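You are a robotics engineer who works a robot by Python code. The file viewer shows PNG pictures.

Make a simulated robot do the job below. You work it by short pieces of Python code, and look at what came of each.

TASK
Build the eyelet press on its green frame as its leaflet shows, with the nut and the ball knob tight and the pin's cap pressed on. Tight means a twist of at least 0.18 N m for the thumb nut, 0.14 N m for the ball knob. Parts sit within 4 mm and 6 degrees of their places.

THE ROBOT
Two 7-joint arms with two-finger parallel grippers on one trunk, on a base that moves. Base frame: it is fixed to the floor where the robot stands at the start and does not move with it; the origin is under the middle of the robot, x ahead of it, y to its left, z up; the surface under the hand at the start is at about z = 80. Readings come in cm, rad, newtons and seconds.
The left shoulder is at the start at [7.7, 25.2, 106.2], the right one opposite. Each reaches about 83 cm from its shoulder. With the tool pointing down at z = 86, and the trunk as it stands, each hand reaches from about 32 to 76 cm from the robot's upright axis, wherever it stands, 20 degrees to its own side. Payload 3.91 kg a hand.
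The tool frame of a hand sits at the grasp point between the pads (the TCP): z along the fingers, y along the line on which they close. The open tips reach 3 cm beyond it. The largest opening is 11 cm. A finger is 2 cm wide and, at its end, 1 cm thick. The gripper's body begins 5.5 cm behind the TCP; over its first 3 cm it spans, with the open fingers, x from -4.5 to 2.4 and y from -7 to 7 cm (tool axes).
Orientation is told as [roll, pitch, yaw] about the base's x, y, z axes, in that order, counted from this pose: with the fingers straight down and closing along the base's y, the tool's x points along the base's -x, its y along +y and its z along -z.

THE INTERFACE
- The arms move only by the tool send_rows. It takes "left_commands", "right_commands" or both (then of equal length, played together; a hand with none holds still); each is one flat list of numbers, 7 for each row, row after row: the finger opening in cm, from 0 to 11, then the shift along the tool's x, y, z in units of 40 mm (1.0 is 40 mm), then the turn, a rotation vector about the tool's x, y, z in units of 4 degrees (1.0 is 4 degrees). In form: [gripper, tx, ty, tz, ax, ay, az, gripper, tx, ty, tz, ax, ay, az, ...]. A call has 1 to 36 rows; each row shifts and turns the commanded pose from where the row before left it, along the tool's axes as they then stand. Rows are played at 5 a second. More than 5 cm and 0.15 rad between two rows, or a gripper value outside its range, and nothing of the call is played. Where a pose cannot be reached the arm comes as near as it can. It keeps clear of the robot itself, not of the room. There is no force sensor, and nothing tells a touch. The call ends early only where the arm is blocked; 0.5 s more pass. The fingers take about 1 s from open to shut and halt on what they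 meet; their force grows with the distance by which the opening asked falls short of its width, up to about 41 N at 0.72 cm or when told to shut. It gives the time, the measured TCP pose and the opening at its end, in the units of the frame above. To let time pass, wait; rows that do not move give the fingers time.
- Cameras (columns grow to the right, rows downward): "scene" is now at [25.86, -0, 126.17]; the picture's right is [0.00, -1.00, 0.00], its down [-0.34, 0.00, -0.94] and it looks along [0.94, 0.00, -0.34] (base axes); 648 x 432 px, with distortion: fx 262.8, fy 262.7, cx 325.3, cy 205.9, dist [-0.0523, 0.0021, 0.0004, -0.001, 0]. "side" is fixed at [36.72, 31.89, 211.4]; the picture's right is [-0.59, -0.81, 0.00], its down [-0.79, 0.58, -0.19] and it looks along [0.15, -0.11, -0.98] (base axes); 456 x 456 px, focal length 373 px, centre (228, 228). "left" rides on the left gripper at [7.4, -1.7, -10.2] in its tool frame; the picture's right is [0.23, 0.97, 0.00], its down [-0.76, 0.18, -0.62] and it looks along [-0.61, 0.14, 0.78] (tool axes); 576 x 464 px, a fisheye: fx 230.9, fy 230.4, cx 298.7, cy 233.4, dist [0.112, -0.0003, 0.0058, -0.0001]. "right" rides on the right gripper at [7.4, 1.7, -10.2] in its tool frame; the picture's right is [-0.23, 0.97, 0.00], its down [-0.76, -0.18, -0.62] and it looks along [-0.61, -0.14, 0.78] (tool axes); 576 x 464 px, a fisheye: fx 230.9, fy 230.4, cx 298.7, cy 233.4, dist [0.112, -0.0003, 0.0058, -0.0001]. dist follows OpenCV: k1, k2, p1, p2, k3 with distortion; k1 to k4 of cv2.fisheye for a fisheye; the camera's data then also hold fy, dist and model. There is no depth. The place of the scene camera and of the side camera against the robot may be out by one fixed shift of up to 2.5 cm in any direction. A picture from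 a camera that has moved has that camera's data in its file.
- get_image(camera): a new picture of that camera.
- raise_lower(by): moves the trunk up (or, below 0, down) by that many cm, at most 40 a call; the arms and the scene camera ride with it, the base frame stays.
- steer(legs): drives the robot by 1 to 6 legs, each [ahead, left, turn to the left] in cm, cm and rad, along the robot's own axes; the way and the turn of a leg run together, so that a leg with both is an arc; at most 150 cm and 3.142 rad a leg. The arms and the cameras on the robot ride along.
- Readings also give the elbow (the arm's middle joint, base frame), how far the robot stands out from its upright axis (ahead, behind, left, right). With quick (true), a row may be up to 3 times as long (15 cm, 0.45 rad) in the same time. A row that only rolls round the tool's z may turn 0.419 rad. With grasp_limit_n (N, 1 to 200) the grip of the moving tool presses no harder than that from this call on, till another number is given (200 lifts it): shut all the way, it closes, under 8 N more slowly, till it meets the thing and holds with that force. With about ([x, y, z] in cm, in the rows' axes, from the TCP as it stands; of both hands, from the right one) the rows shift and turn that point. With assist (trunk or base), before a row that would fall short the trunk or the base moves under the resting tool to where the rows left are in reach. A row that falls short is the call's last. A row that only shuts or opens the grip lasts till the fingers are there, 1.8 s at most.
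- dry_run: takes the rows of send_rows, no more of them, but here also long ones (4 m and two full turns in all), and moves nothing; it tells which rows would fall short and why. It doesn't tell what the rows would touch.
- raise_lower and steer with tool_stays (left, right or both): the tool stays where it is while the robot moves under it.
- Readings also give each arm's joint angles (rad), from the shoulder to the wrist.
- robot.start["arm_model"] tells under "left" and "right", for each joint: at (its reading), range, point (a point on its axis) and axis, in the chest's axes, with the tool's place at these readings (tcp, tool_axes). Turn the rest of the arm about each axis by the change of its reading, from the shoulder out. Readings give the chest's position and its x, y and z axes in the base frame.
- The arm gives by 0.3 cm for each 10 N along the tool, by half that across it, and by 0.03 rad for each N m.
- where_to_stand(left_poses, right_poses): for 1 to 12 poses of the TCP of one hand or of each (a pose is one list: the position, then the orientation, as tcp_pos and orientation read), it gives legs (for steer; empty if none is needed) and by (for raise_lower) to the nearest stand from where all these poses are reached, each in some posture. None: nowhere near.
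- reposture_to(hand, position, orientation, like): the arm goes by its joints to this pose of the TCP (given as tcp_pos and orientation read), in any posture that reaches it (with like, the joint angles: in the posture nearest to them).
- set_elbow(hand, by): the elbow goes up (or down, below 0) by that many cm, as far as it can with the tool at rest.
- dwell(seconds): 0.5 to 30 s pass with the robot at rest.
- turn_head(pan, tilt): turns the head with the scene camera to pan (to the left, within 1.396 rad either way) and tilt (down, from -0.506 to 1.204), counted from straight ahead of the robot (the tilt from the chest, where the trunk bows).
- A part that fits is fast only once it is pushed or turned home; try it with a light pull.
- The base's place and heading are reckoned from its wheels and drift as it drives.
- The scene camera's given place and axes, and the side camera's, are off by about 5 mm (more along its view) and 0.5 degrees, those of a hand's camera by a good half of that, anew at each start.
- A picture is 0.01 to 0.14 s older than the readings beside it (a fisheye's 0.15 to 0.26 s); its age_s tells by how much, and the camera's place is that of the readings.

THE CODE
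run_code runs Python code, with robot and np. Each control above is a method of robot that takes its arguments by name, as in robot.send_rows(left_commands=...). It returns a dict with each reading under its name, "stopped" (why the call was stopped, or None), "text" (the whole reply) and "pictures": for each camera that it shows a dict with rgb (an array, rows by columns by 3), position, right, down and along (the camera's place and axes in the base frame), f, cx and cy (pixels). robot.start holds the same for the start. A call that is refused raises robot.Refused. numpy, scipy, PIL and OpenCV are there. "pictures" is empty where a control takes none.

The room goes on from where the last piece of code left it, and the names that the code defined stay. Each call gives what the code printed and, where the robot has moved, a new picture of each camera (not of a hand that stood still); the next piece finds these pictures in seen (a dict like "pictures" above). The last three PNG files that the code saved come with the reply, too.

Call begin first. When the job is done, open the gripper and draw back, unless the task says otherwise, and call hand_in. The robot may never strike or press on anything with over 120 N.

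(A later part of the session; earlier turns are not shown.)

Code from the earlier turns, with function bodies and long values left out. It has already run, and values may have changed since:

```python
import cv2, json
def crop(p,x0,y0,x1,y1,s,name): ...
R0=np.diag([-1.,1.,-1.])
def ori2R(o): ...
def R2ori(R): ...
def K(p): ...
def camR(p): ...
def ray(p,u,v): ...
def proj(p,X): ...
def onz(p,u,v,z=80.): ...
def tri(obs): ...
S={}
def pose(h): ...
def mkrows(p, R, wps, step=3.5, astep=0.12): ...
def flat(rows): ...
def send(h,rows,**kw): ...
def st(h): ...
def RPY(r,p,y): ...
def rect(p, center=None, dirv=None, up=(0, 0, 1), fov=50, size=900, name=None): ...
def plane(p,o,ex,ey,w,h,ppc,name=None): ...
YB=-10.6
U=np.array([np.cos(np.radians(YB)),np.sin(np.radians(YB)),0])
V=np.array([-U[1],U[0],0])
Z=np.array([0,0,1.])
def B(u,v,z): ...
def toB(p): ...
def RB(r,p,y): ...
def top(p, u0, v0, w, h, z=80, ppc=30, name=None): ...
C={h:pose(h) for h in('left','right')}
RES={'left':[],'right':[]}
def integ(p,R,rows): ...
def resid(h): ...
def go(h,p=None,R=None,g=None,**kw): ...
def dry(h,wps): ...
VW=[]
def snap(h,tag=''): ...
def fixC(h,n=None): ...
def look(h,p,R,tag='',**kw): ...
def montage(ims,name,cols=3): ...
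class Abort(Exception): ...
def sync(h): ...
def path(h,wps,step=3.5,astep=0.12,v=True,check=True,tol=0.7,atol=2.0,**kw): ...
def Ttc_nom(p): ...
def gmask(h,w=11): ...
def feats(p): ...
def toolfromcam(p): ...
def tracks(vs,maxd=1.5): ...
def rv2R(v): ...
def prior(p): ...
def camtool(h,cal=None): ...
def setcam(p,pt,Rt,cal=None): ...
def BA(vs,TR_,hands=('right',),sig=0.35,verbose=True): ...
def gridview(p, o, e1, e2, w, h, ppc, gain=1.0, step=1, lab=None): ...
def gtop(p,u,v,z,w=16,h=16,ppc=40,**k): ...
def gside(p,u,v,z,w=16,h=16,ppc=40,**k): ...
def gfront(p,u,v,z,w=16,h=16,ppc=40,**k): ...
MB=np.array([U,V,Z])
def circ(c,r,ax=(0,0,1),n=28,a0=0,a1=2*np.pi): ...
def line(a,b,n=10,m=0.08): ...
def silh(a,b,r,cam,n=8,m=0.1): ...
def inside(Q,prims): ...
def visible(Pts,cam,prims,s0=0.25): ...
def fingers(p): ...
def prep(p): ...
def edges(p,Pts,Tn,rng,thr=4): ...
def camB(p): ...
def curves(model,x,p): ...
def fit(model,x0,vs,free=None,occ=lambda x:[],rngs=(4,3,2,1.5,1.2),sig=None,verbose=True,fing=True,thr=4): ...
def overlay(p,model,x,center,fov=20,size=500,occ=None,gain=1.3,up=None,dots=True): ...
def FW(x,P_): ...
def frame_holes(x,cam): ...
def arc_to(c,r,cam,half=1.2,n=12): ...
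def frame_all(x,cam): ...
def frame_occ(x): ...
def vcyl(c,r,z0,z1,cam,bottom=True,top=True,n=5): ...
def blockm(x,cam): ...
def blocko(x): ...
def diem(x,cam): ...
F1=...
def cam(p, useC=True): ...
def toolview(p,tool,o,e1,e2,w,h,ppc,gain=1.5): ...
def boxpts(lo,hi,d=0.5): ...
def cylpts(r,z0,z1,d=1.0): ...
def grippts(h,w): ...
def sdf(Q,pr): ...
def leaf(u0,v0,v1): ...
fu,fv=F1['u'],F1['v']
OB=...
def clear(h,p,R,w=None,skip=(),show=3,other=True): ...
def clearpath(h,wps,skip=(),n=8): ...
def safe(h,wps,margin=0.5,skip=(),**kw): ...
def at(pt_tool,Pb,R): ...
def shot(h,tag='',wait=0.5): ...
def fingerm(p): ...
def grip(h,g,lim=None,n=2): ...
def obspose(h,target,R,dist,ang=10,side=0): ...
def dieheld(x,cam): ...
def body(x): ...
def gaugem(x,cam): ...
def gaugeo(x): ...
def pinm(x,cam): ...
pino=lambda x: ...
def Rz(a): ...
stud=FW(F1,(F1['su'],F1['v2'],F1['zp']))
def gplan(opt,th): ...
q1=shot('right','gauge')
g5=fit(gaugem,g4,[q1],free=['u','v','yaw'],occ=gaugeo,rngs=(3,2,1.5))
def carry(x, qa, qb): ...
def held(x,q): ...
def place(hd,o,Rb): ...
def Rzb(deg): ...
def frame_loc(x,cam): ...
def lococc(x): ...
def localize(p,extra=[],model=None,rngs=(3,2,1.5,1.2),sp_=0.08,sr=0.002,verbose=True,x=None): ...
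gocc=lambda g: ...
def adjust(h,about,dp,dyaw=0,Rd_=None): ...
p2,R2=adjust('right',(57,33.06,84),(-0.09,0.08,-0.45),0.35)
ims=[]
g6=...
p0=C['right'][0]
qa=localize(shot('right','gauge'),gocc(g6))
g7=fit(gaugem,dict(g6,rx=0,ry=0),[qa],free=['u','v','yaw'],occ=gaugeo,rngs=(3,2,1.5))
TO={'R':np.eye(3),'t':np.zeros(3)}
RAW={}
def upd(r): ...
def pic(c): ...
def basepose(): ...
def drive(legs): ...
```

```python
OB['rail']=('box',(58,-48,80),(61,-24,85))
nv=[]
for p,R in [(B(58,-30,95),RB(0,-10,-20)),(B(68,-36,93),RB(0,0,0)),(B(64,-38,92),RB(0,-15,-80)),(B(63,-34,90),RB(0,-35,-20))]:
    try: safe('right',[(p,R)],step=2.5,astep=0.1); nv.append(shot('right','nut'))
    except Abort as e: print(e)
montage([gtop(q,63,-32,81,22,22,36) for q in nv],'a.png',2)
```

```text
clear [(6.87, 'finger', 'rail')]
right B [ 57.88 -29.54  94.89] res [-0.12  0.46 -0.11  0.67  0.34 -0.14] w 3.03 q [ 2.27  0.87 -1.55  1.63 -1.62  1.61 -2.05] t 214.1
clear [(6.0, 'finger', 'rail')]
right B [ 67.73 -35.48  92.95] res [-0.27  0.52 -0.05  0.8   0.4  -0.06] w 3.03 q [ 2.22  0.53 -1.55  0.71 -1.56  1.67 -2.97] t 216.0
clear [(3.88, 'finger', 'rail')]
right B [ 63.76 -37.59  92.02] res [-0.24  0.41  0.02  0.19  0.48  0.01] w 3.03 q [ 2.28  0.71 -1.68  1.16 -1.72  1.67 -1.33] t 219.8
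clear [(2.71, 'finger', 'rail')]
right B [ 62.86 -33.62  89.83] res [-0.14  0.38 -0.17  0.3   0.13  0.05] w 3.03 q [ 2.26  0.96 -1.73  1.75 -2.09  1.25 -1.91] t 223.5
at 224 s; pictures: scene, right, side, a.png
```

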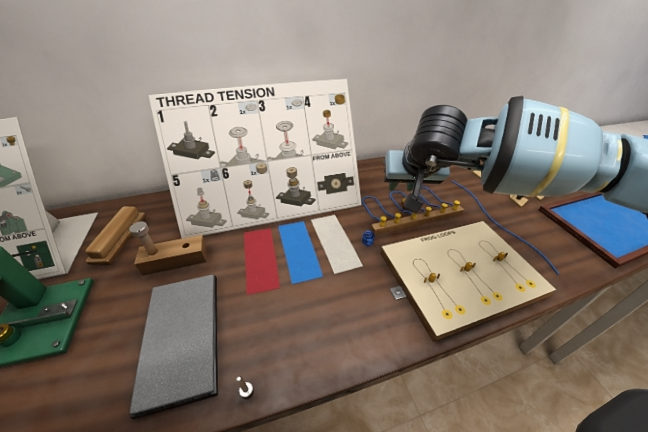

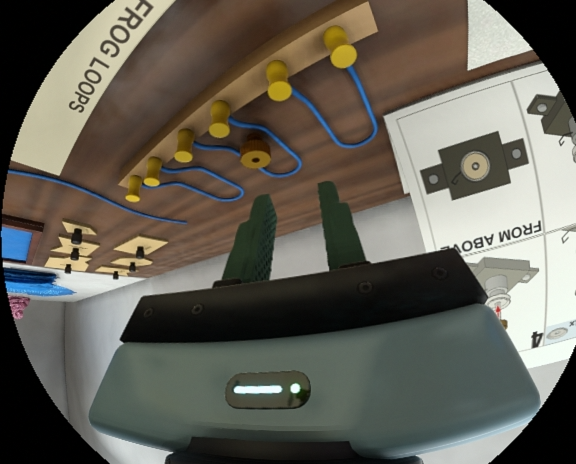

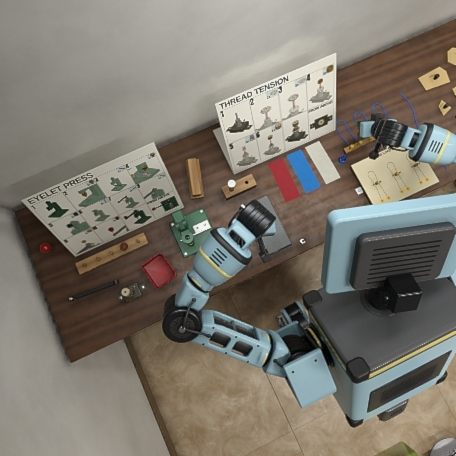

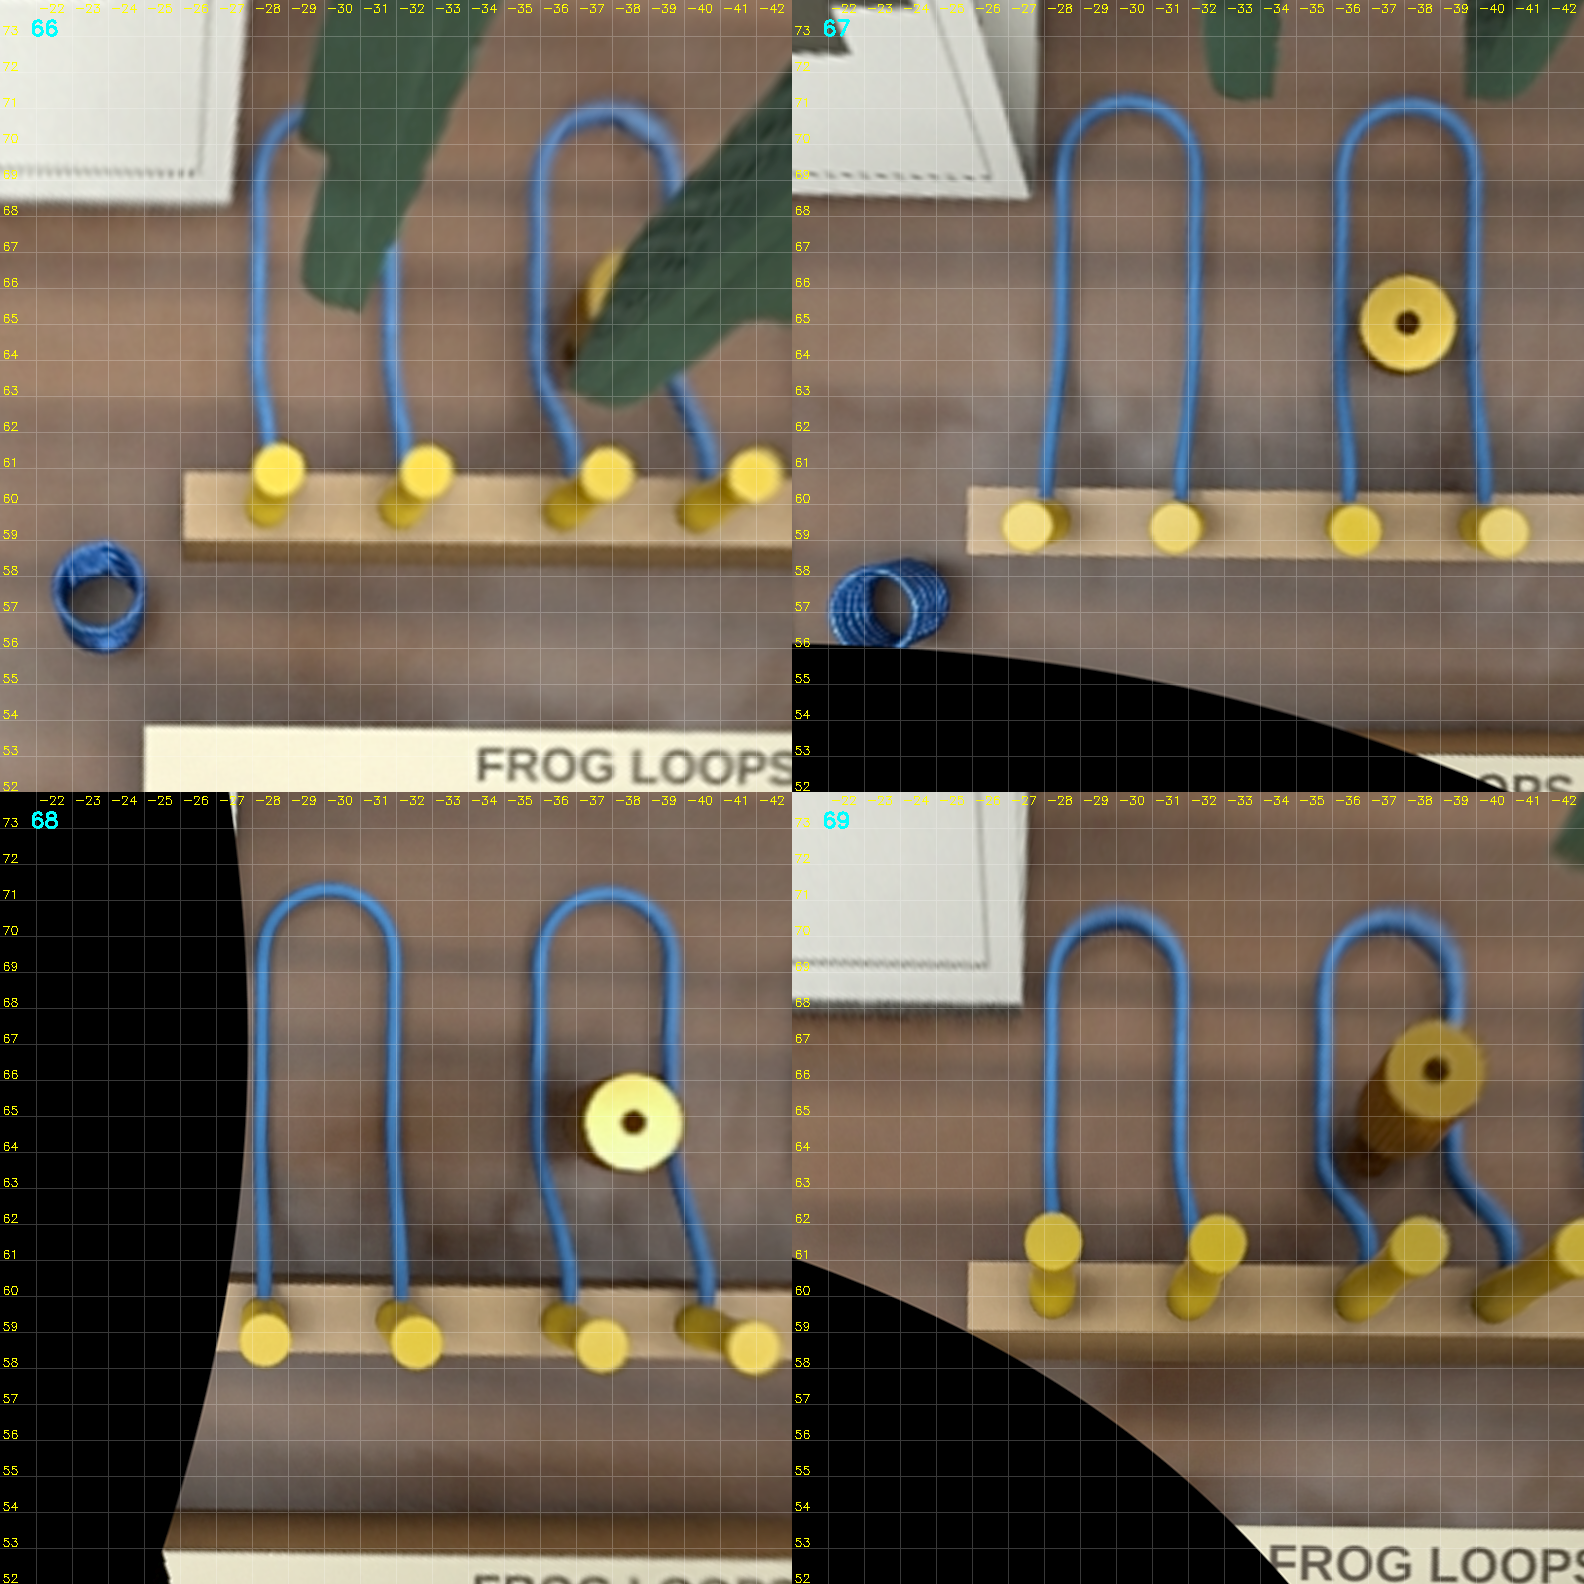

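```python
fixC('right')
nv=[cam(dict(q,C=None)) for q in nv]
X_,e=tri([(nv[i],*proj(nv[i],B(u,v,81))) for i,u,v in((1,65.03,-38.1),(2,64.83,-38.6),(3,66.27,-38.9))]); t_=toB(X_); print(t_,e)
def nutm(x,cam):
    w,Rm=body(x); n=Rm[:,2]
    return [circ(w(0,0,0),x['R'],n,32),circ(w(0,0,0),x['r'],n,14),silh(w(0,0,0),w(0,0,-x['h']),x['R'],cam,4,.2),arc_to(w(0,0,-x['h']),x['R'],cam,1.0),arc_to(w(0,0,-x['H']),x['rc'],cam,1.0,6)]
nuto=lambda x:[('cyl',body(x)[0](0,0,-x['h']+.05),body(x)[0](0,0,-.05),x['R']-.05)]
n1_=fit(nutm,dict(u=t_[0],v=t_[1],z=t_[2],yaw=0,R=1.2,r=.3,h=1.3,H=t_[2]-80,rc=.6),nv[1:],free='u v z R r h rc'.split(),occ=nuto)
montage([overlay(q,nutm,n1_,(n1_['u'],n1_['v'],81.5),18,500,nuto) for q in nv[1:]],'a.png')
def nutpose(c,zap,az,th,opt,off=0.1):
    # pad's low corner at the nut's axis, hand pointing along azimuth az
    R=RB(0,-th,az) if opt=='A' else RB(0,th,az-180); d=np.array([np.cos(np.radians(az)),np.sin(np.radians(az))])*off
    return at((1 if opt=='A' else -1,0,3),(c[0]+d[0],c[1]+d[1],zap),R),R
for opt,th in(('A',15),('A',22),('A',30),('B',30),('B',40)):
    print(opt,th,[(az,clear('right',*nutpose(stud,83.1,az,th,opt),3.4,skip=('gauge','foot','stud','plate'),show=1,other=False)[0][0]) for az in range(-15,196,15)])
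```

```text
fix right [-0.19  0.44 -0.08  0.49  0.34 -0.03] 4
[ 64.78 -37.79  82.37] [[0.5, 0.2], [-0.0, -0.2], [-0.7, 0.2]]
u=64.812(0.009) v=-37.709(0.015) z=82.138(0.025) R=1.249(0.007) r=0.262(0.013) h=0.880(0.031) rc=0.399(0.033) | n 192 med 0.40
A 15 [(-15, -0.79), (0, -0.23), (15, -0.15), (30, 0.11), (45, 0.63), (60, 1.5), (75, 1.9), (90, 2.19), (105, 1.9), (120, 1.58), (135, 0.63), (150, 0.11), (165, -0.15), (180, -0.13), (195, -0.79)]
A 22 [(-15, -1.14), (0, -0.23), (15, 0.13), (30, 0.66), (45, 1.31), (60, 2.54), (75, 3.07), (90, 3.1), (105, 2.79), (120, 1.52), (135, 1.23), (150, 0.56), (165, 0.13), (180, -0.13), (195, -1.2)]
A 30 [(-15, -1.43), (0, -0.22), (15, 0.46), (30, 1.09), (45, 2.31), (60, 3.1), (75, 3.1), (90, 3.1), (105, 2.14), (120, -0.11), (135, -0.02), (150, 1.19), (165, 0.36), (180, -0.13), (195, -1.4)]
B 30 [(-15, -1.43), (0, -0.22), (15, 0.46), (30, 1.09), (45, 2.31), (60, 2.89), (75, 2.29), (90, 2.02), (105, 1.75), (120, 1.18), (135, 0.63), (150, 0.94), (165, 0.36), (180, -0.13), (195, -1.4)]
B 40 [(-15, -1.39), (0, -0.23), (15, 0.67), (30, 2.09), (45, 3.1), (60, 3.1), (75, 3.1), (90, 3.1), (105, 3.1), (120, 2.65), (135, 2.61), (150, 1.96), (165, 0.76), (180, -0.13), (195, -1.45)]
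at 224 s; pictures: a.png
```

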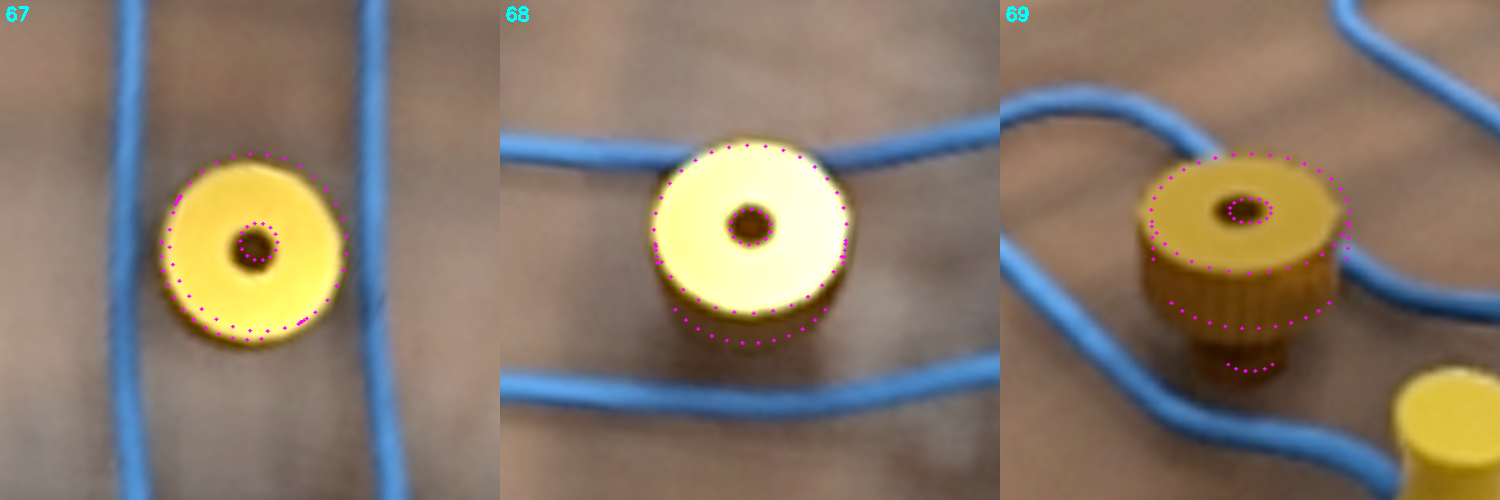

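```python
nv=[cam(VW[q['id']],useC=False) for q in nv]
n1_=fit(nutm,dict(u=64.8,v=-37.7,z=82.3,yaw=0,R=1.25,r=.3,h=1.2,H=2.3,rc=.6),nv[1:],free='u v z R r h rc H'.split(),occ=nuto,rngs=(3,2,1.5,1.2),sig=dict(H=.1,rc=.05,h=.1))
montage([overlay(q,nutm,n1_,(n1_['u'],n1_['v'],81.5),18,500,nuto) for q in nv[1:]],'a.png')
pk,Rk=nutpose((n1_['u'],n1_['v']),n1_['z']-1.05,0,38,'B'); print(toB(pk),clear('right',pk,Rk,3.6))
for az in(0,30,60,90):
    pk,Rk=nutpose((n1_['u'],n1_['v']),n1_['z']-1.05,az,38,'B'); print(az,clear('right',pk,Rk,3.6))
    dry('right',[(B(60,-36,96),RB(0,0,-20)),(B(60,-36,96),RB(0,0,-100)),(pk+8*Z,Rk),(pk,Rk)])
```

```text
u=64.676(0.008) v=-37.571(0.009) z=82.388(0.020) R=1.227(0.006) r=0.284(0.009) h=1.138(0.028) rc=0.588(0.067) H=2.118(0.079) | n 210 med 0.28
[ 63.72 -37.57  84.32] [(0.69, 'finger', 'rail'), (1.34, 'finger', 'table'), (1.55, 'body', 'rail')]
0 [(0.69, 'finger', 'rail'), (1.34, 'finger', 'table'), (1.55, 'body', 'rail')]
every row is in reach
30 [(-0.2, 'finger', 'rail'), (0.96, 'body', 'rail'), (1.34, 'finger', 'table')]
every row is in reach
60 [(-0.24, 'finger', 'rail'), (0.96, 'body', 'rail'), (1.34, 'finger', 'table')]
every row is in reach
90 [(0.48, 'finger', 'rail'), (1.34, 'finger', 'table'), (2.02, 'body', 'rail')]
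every row is in reach
at 224 s; pictures: scene, side, a.png
```

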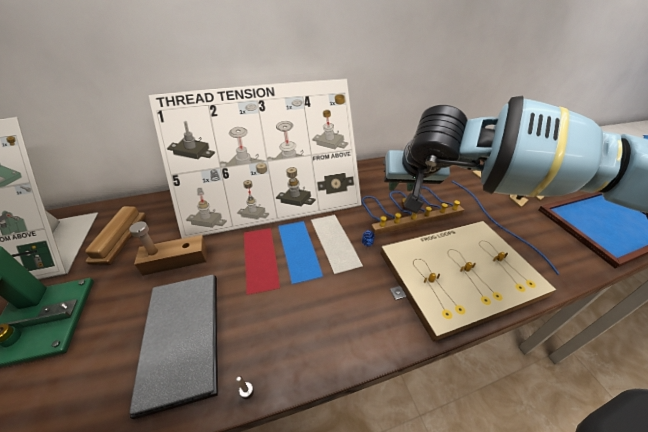

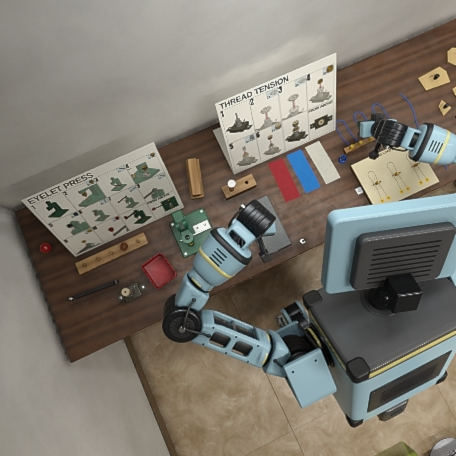

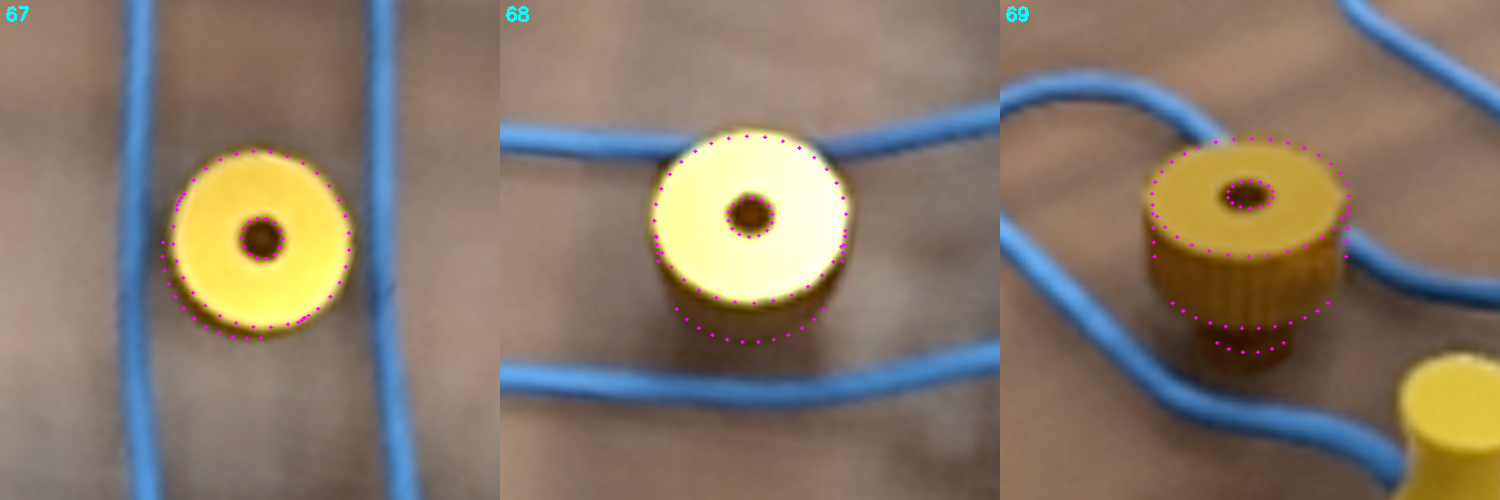

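```python
OB['rail']=('box',(58.4,-56,80),(60.5,-25.5,84.5))
pk,Rk=nutpose((n1_['u'],n1_['v']),n1_['z']-1.0,90,38,'B')
safe('right',[(B(61,-36,96),RB(0,-10,-20),3.6),(B(62,-38,96),RB(0,10,-90)),(pk+8*Z,Rk)],step=2,astep=0.08)
safe('right',[(pk+2.5*Z,Rk)],step=1)
q=shot('right','nut')
n2_=fit(nutm,n1_,[q],free=['u','v'],occ=nuto,rngs=(4,3,2,1.5))
montage([overlay(q,lambda x,c:nutm(n2_,c)+fingerm(q),n2_,(n1_['u'],n1_['v'],82),35,800)],'a.png',1)
```

```text
clear [(3.57, 'finger', 'rail'), (8.31, 'finger', 'rail'), (5.08, 'finger', 'rail')]
right B [ 64.7  -38.5   92.52] res [ 0.02  0.03  0.15 -0.3  -0.    0.1 ] w 3.61 q [ 2.11  0.67 -1.42  0.51 -1.04  1.72 -1.68] t 230.3
clear [(1.38, 'finger', 'rail')]
right B [ 64.58 -38.54  87.02] res [-0.09 -0.01  0.15 -0.3   0.   -0.01] w 3.61 q [ 2.01  0.65 -1.42  0.47 -1.04  1.66 -1.75] t 231.9
u=64.645(0.007) v=-37.547(0.007) | n 68 med 0.12
at 232 s; pictures: scene, right, side, a.png
```

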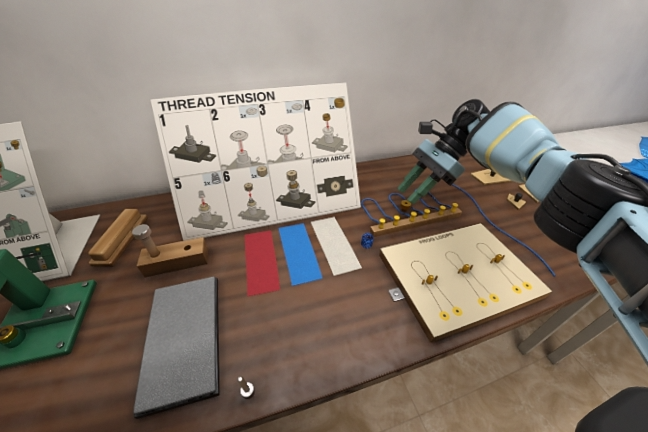

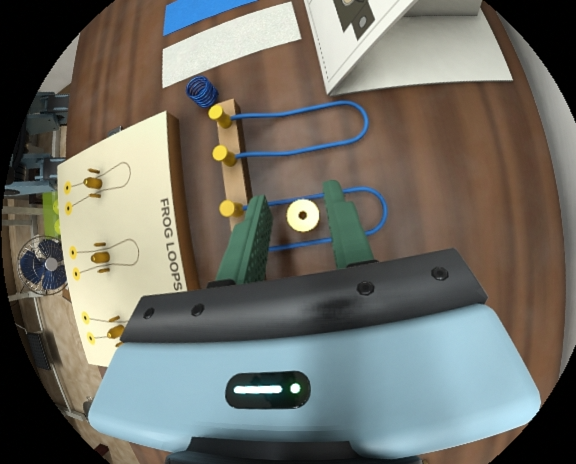

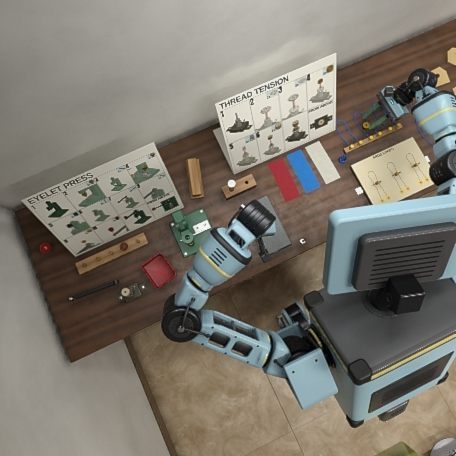

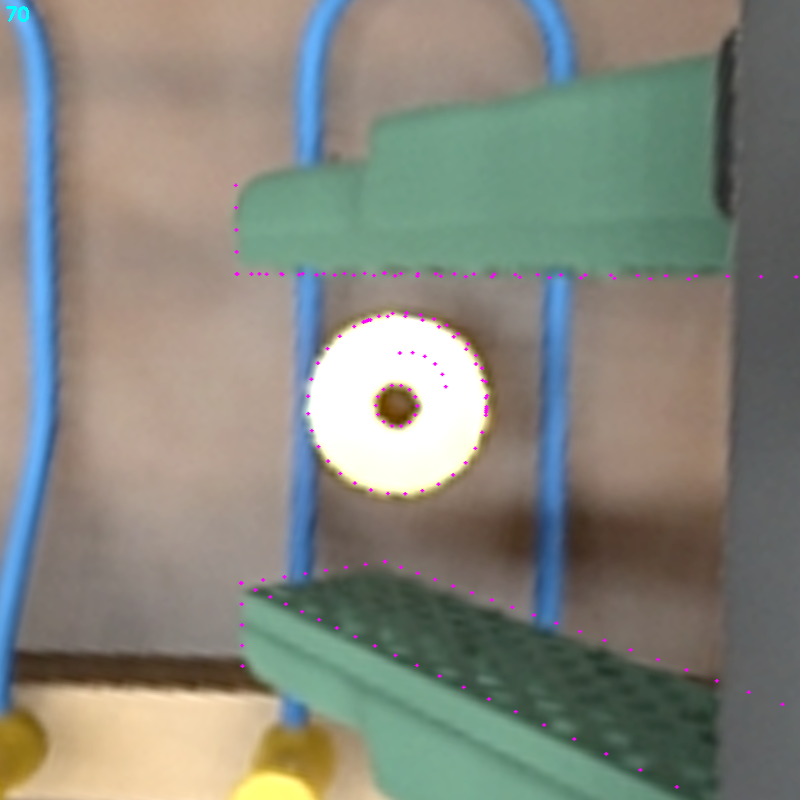

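```python
pk,Rk=nutpose((n2_['u'],n2_['v']),n1_['z']-1.18,90,38,'B',0.0)
go('right',pk,Rk,3.3,step=0.5)
q0=shot('right','nut'); n3_=fit(nutm,n2_,[q0],free=['u','v'],occ=nuto,rngs=(3,2,1.5)); print(toB(q0['tool'][0]-pk))
if np.hypot(n3_['u']-n2_['u'],n3_['v']-n2_['v'])>0.3: raise Abort('moved')
grip('right',0,30)
q1=shot('right','nut'); n4_=fit(nutm,n3_,[q1],free=['u','v'],occ=nuto,rngs=(3,2,1.5))
go('right',pk+5*Z,step=1)
q2=shot('right','nut'); hn=held(n4_,q1); print(hn[0])
montage([overlay(q_,nutm,g_,body(g_)[0](0,0,0),25,600) for q_,g_ in((q1,n4_),(q2,carry(n4_,q1,q2)))],'a.png',2)
qn=q1
```

```text
right B [ 64.7  -38.58  84.34] res [ 0.06  0.03  0.15 -0.41  0.   -0.01] w 3.3 q [ 1.97  0.62 -1.41  0.41 -1.04  1.64 -1.81] t 234.1
u=64.710(0.006) v=-37.488(0.006) | n 68 med 0.12
[ 0.02 -0.03  0.06]
right grip 2.47 res [ 0.06  0.05  0.15 -0.41  0.   -0.01]
u=64.677(0.009) v=-37.485(0.006) | n 48 med 0.14
right B [ 64.77 -38.53  89.34] res [ 0.13  0.07  0.15 -0.41 -0.    0.05] w 2.47 q [ 2.05  0.66 -1.41  0.5  -1.05  1.68 -1.71] t 238.2
[-0.22  0.01  2.18]
at 239 s; pictures: scene, right, side, a.png
```

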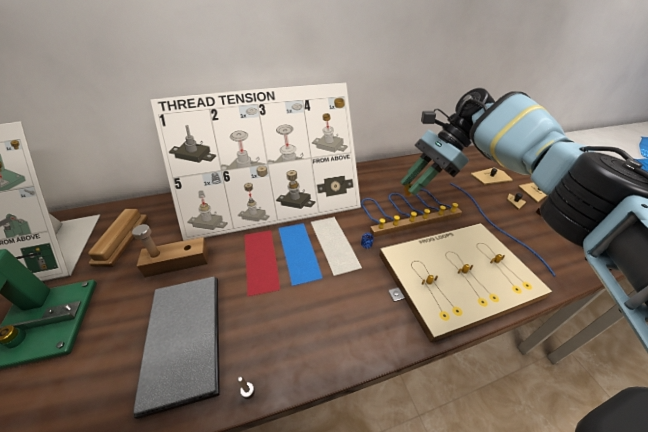

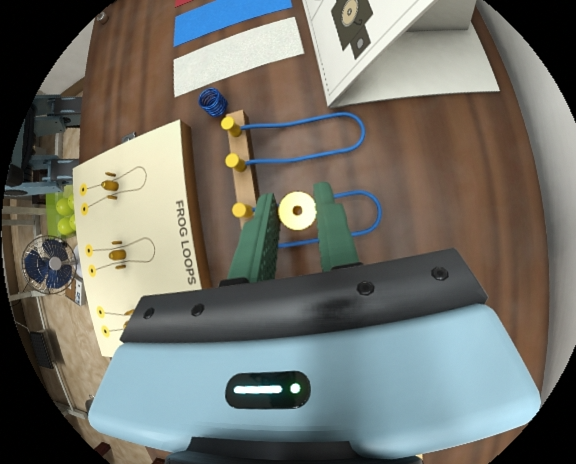

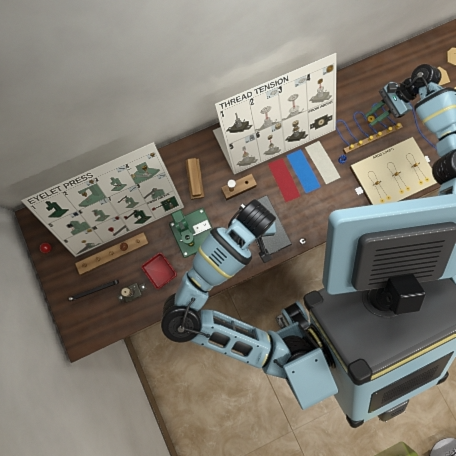

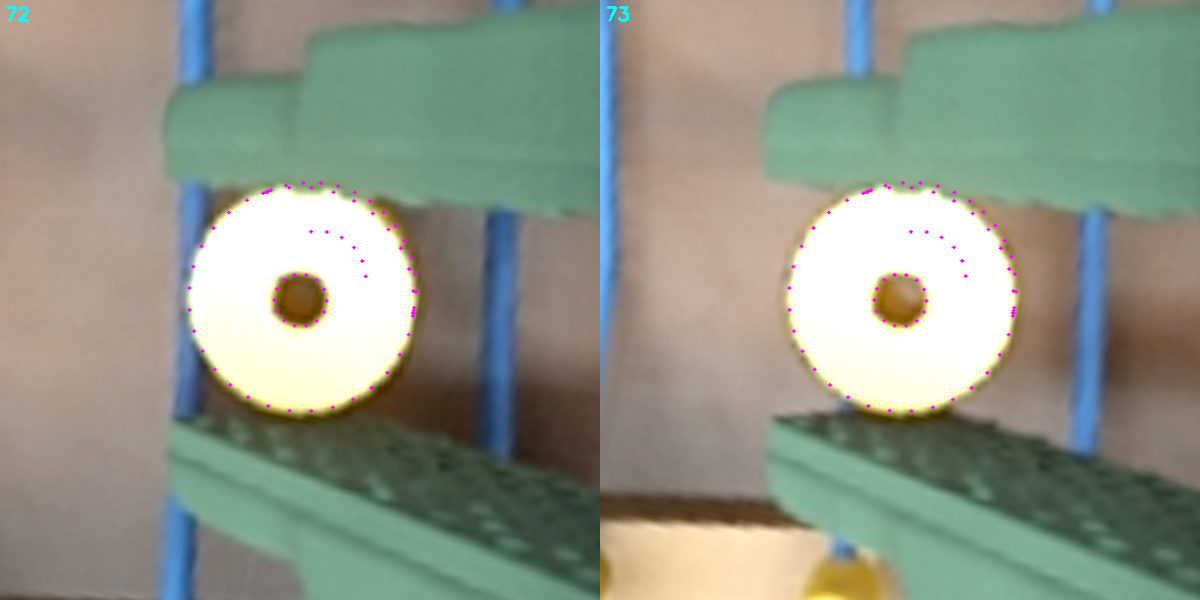

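```python
safe('right',[(pk+13*Z,Rk),(B(50,-12,98),Rk)],step=2.5)
r=drive([[0,31,0],[4,0,0]])
upd(robot.turn_head(pan=0.05,tilt=0.75))
safe('right',[(B(54,26,95),Rk)],step=2.5)
qa=shot('right','reloc'); qb=shot('left','reloc',0)
montage([overlay(q_,frame_loc,F1,(55,39,88),60,800,frame_occ) for q_ in(qa,qb)],'a.png',2)
```

```text
clear [(4.15, 'finger', 'rail'), (9.9, 'finger', 'rail')]
right B [ 49.7  -12.19  97.9 ] res [-0.3  -0.19 -0.1  -0.07 -0.14  0.05] w 2.47 q [ 2.17  0.88 -1.42  1.87 -1.12  1.19 -0.63] t 242.6
left [-0.35  0.39 -0.01  0.1  -0.22 -0.05]
right [-0.48  0.26 -0.05 -0.07 -0.14 -0.  ]
base [ 4.6  32.66  0.  ] -1.0883390206687942
clear [(8.17, 'body', 'ram')]
right B [53.37 26.11 94.92] res [-0.63  0.11 -0.08 -0.07 -0.14 -0.06] w 2.47 q [ 2.13  0.71 -1.46  1.88 -1.26  1.07 -0.47] t 250.0
at 251 s; pictures: scene, right, left, side, a.png
```

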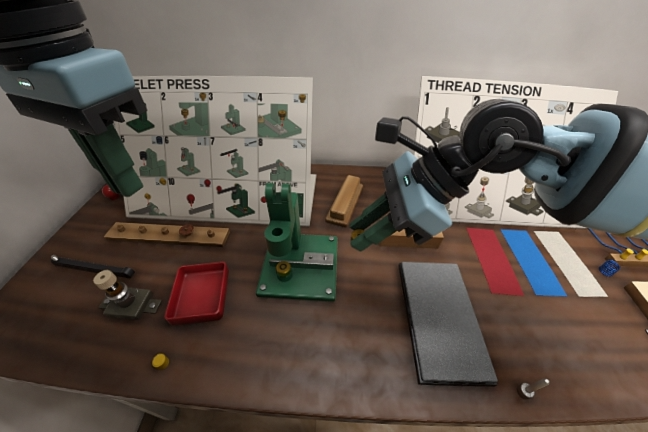

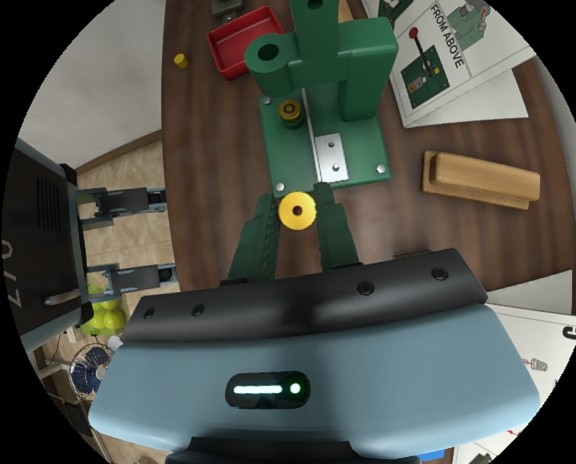

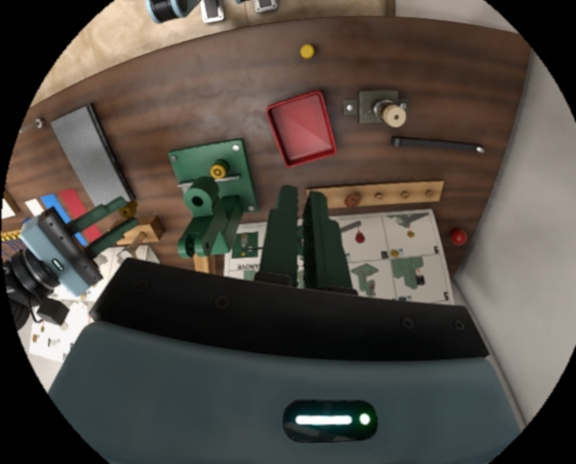

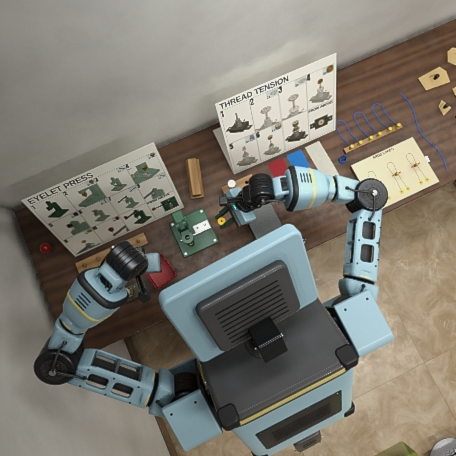

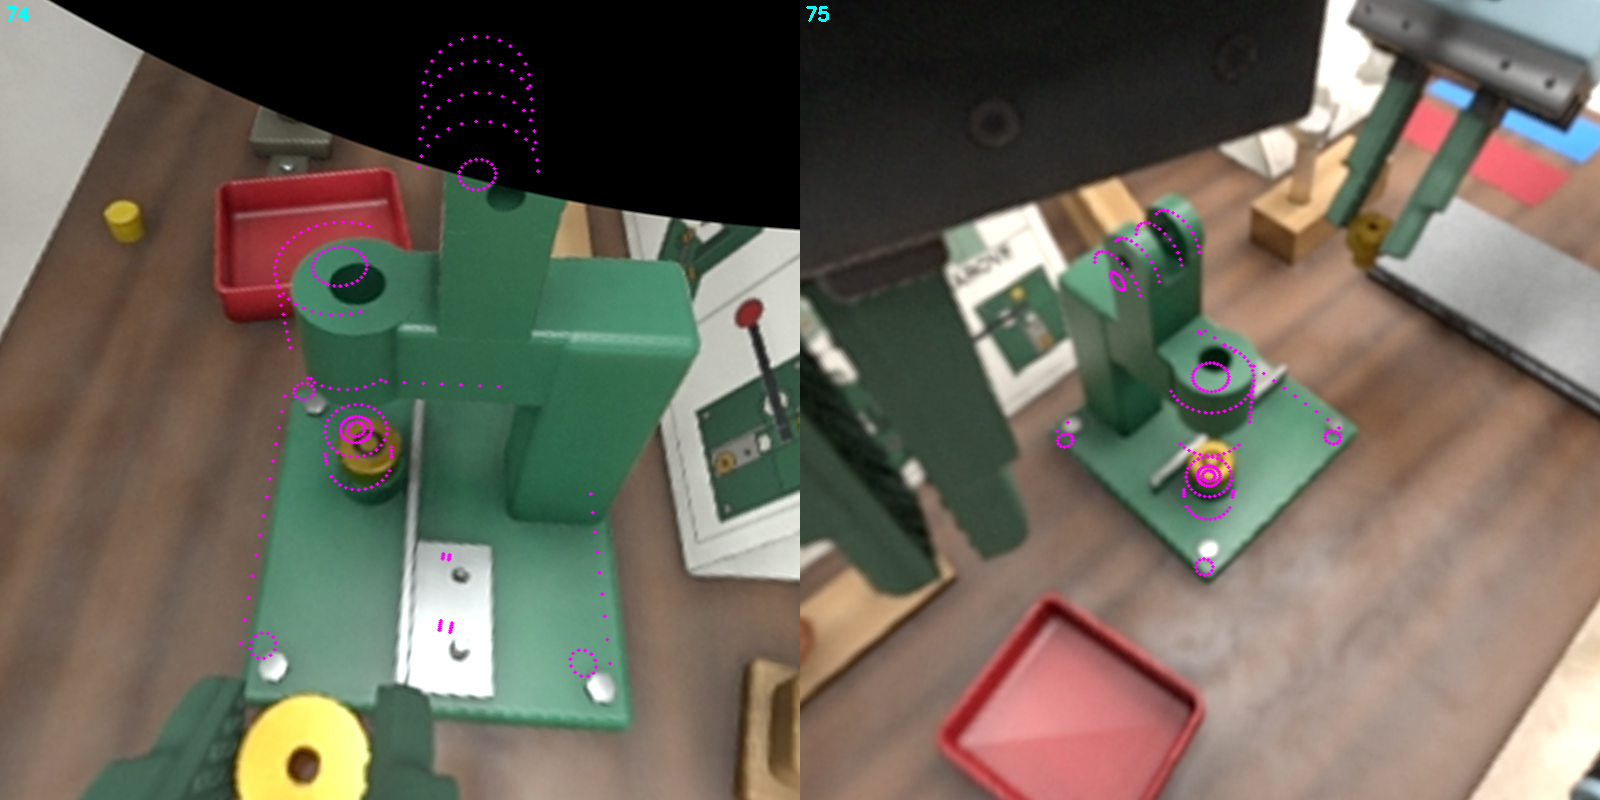

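```python
def score(model,x,vs):
    s=0
    for p in vs:
        Pts,Tn=curves(model,x,p); im=prep(p); uv=proj(p,Pts@MB); t=proj(p,(Pts+0.01*Tn)@MB)-uv; t/=np.maximum(np.linalg.norm(t,axis=1,keepdims=True),1e-9); n=np.stack([-t[:,1],t[:,0]],1)
        a=cv2.remap(im,*[(uv+1.2*n)[None,:,k].astype(np.float32) for k in(0,1)],cv2.INTER_LINEAR)[0]; b=cv2.remap(im,*[(uv-1.2*n)[None,:,k].astype(np.float32) for k in(0,1)],cv2.INTER_LINEAR)[0]
        s+=np.minimum(np.linalg.norm(a-b,axis=1),40).sum()
    return s
def reloc(ids,rng=1.6,apply=True):
    vs=[cam(VW[i],useC=False) for i in ids]
    best=max((score(frame_loc,dict(F1,u=fu+a,v=fv+b),vs),a,b) for a in np.arange(-rng,rng+.01,.2) for b in np.arange(-rng,rng+.01,.2)); print('coarse',best)
    x=fit(frame_loc,dict(F1,u=fu+best[1],v=fv+best[2]),vs,free=['u','v','yaw'],occ=lococc,rngs=(4,3,2,1.5,1.2))
    M=rv2R((F1['yaw']-x['yaw'])*Z); t=B(fu,fv,0)-M@B(x['u'],x['v'],0); print('shift',fu-x['u'],fv-x['v'],np.degrees(F1['yaw']-x['yaw']))
    if apply:
        TO['t']=M@TO['t']+t; TO['R']=M@TO['R']
        for h in C: C[h]=(M@C[h][0]+t,M@C[h][1])
        upd(dict(RAW))
    return vs,x
ids=[qa['id'],qb['id']]
safe('right',[(B(54,28,97),nutpose(stud,85,70,38,'B')[1])],step=2.5,tol=1.0); ids.append(shot('right')['id'])
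safe('left',[(B(52,54,102),RB(0,-10,-30))],step=2.5,tol=1.0); ids.append(shot('left')['id'])
safe('right',[(B(53,27,94),nutpose(stud,85,100,38,'B')[1])],step=2.5,tol=1.0); ids.append(shot('right')['id'])
vs,x=reloc(ids)
RES['left'].append(resid('left')); fixC('right'); fixC('left')
montage([overlay(q_,frame_loc,x,(55,39,88),60,600,frame_occ) for q_ in vs],'a.png',3)
```

```text
clear [(7.92, 'finger', 'fork')]
right B [53.46 28.31 96.88] res [-0.54  0.31 -0.12 -0.14  0.    0.07] w 2.47 q [ 2.23  0.68 -1.53  2.01 -1.52  0.97  0.11] t 251.7
clear [(10.67, 'finger', 'forktop')]
left B [ 51.8   54.62 102.02] res [-0.2   0.62  0.02  0.08 -0.21 -0.05] w 0.59 q [ 2.35  0.92 -1.4   2.02  1.75 -1.68  0.63] t 253.2
clear [(7.87, 'body', 'ram')]
right B [52.44 27.13 94.  ] res [-0.56  0.13 -0.   -0.07 -0.33  0.11] w 2.47 q [ 2.08  0.66 -1.44  1.83 -1.19  1.13 -0.67] t 255.0
coarse (np.float32(49329.285), np.float64(0.39999999999999947), np.float64(-0.8000000000000003))
u=53.532(0.004) v=39.601(0.005) yaw=-0.022(0.001) | n 1264 med 0.47
shift -0.37227625397785147 0.6990750480713217 0.7317558837191488
fix right [-0.58  0.18 -0.07 -0.09 -0.16  0.04] 3
fix left [-0.22  0.62  0.03  0.13 -0.11 -0.02] 2
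at 256 s; pictures: scene, right, left, side, a.png
```

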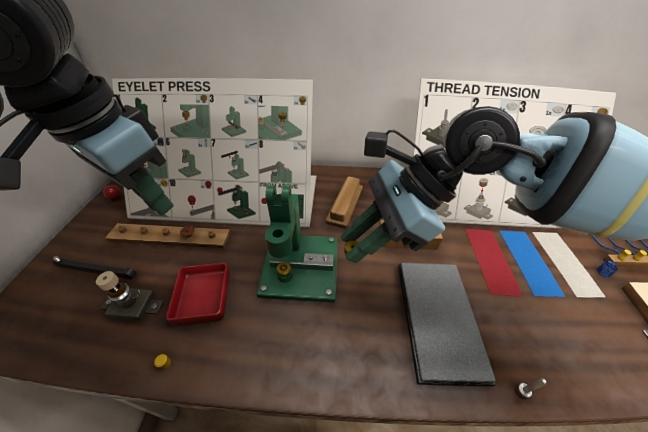

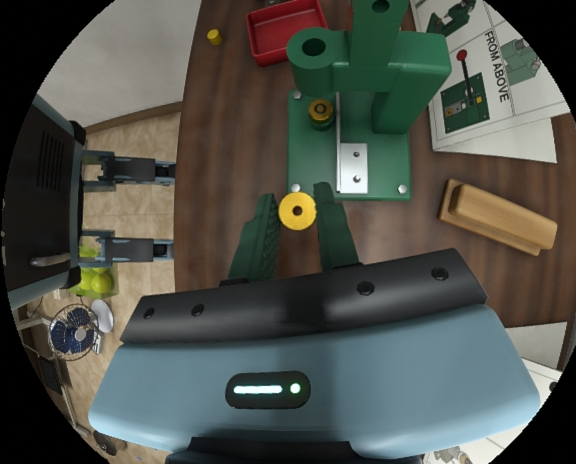

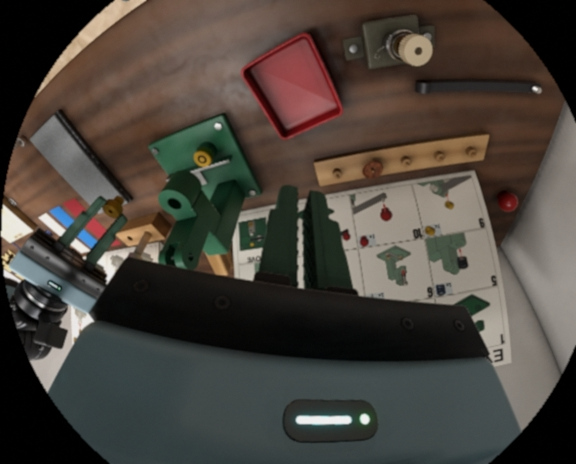

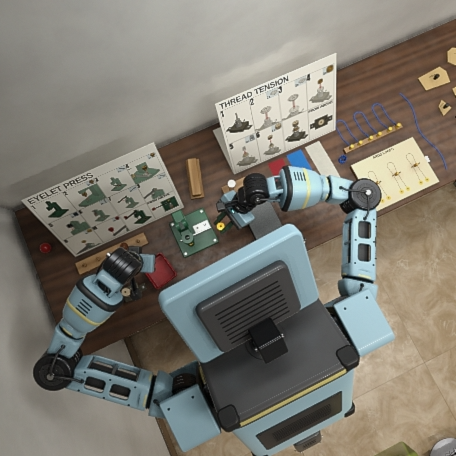

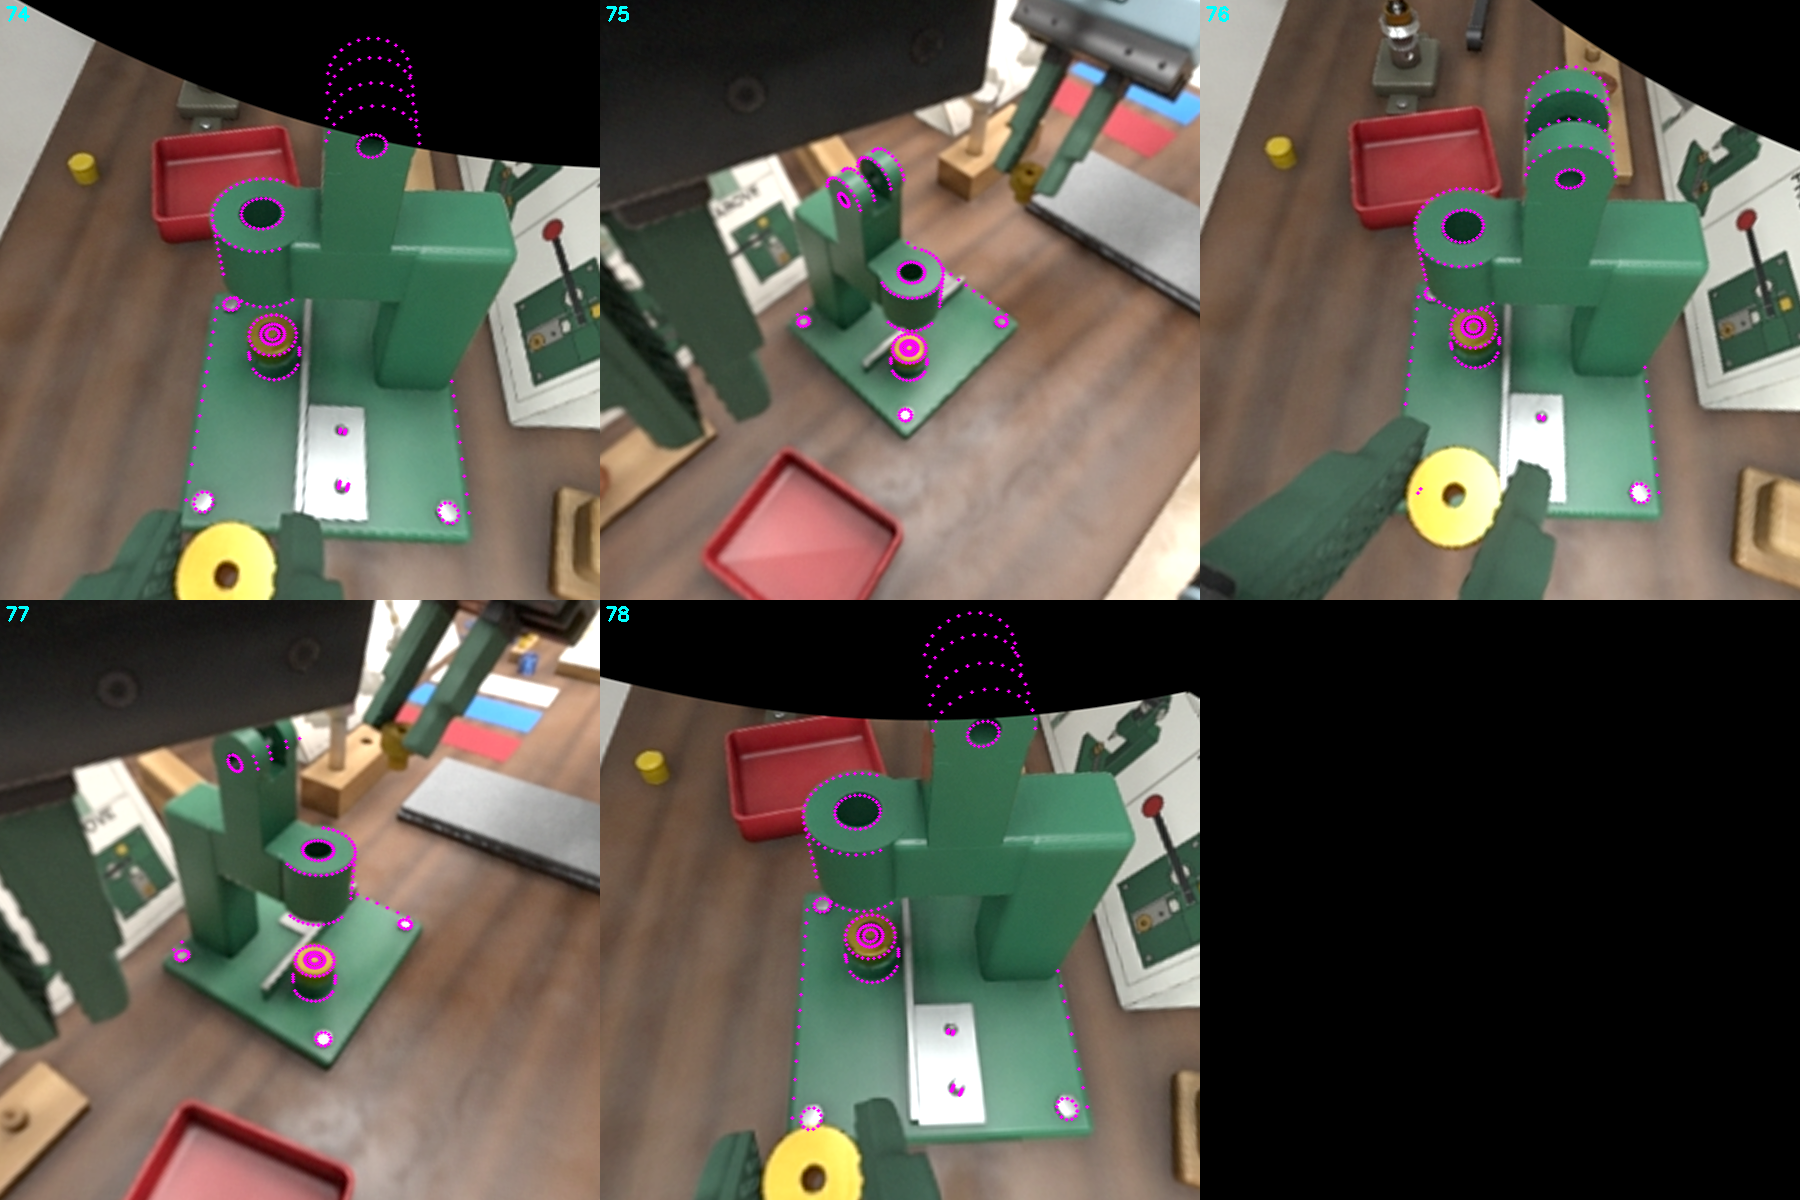

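```python
def nutplace(az,ztop,dxy=(0,0)): return place(hn,(stud[0]+dxy[0],stud[1]+dxy[1],ztop),Rzb(az-90))
RL=RB(0,-58,-40); pL=obspose('left',(stud[0],stud[1],83.5),RL,24,14); print(toB(pL))
safe('left',[(B(46,50,98),RB(0,-40,-40)),(pL,RL)],margin=1.0,step=2.5)
w_=[nutplace(140,90),nutplace(140,86.0)]
dry('right',w_+[nutplace(a,84.3) for a in range(140,29,-10)])
print(clearpath('right',w_+[nutplace(a,84.3) for a in range(140,29,-15)],skip=('gauge','foot','stud','plate'),n=2))
safe('right',w_,step=1.5,astep=0.08)
def both(tag=''):
    a=shot('right',tag); b=shot('left',tag,0); return a,b
qa,qb=both(); qa=localize(qa,gocc(g7)+nuto(carry(n4_,qn,qa))); qb=localize(qb,fingers(qa))
nx=carry(n4_,qn,qa); print({k:round(float(nx[k]),3) for k in('u','v','z','rx','ry','yaw')},stud)
nx2=fit(nutm,nx,[qa],free=['u','v'],occ=nuto,rngs=(3,2,1.5))
montage([overlay(q_,lambda x,c:nutm(nx2,c)+frame_loc(F1,c),F1,(stud[0],stud[1],84),f,800,frame_occ) for q_,f in((qa,25),(qb,18))],'a.png',2)
```

```text
[49.64 41.5  92.04]
clear [(8.01, 'finger', 'head'), (-1.5, 'finger', 'head')]
Traceback (most recent call last):
  File "code58", line 4, in <module>
    safe('left',[(B(46,50,98),RB(0,-40,-40)),(pL,RL)],margin=1.0,step=2.5)
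    ~~~~^^^^^^^^^^^^^^^^^^^^^^^^^^^^^^^^^^^^^^^^^^^^^^^^^^^^^^^^^^^^^^^^^^
  File "code28", line 50, in safe
    if min(c)[0]<margin: raise Abort('clearance')
                         ^^^^^^^^^^^^^^^^^^^^^^^^
Abort: clearance
at 256 s; pictures: none, as the robot has not moved
```

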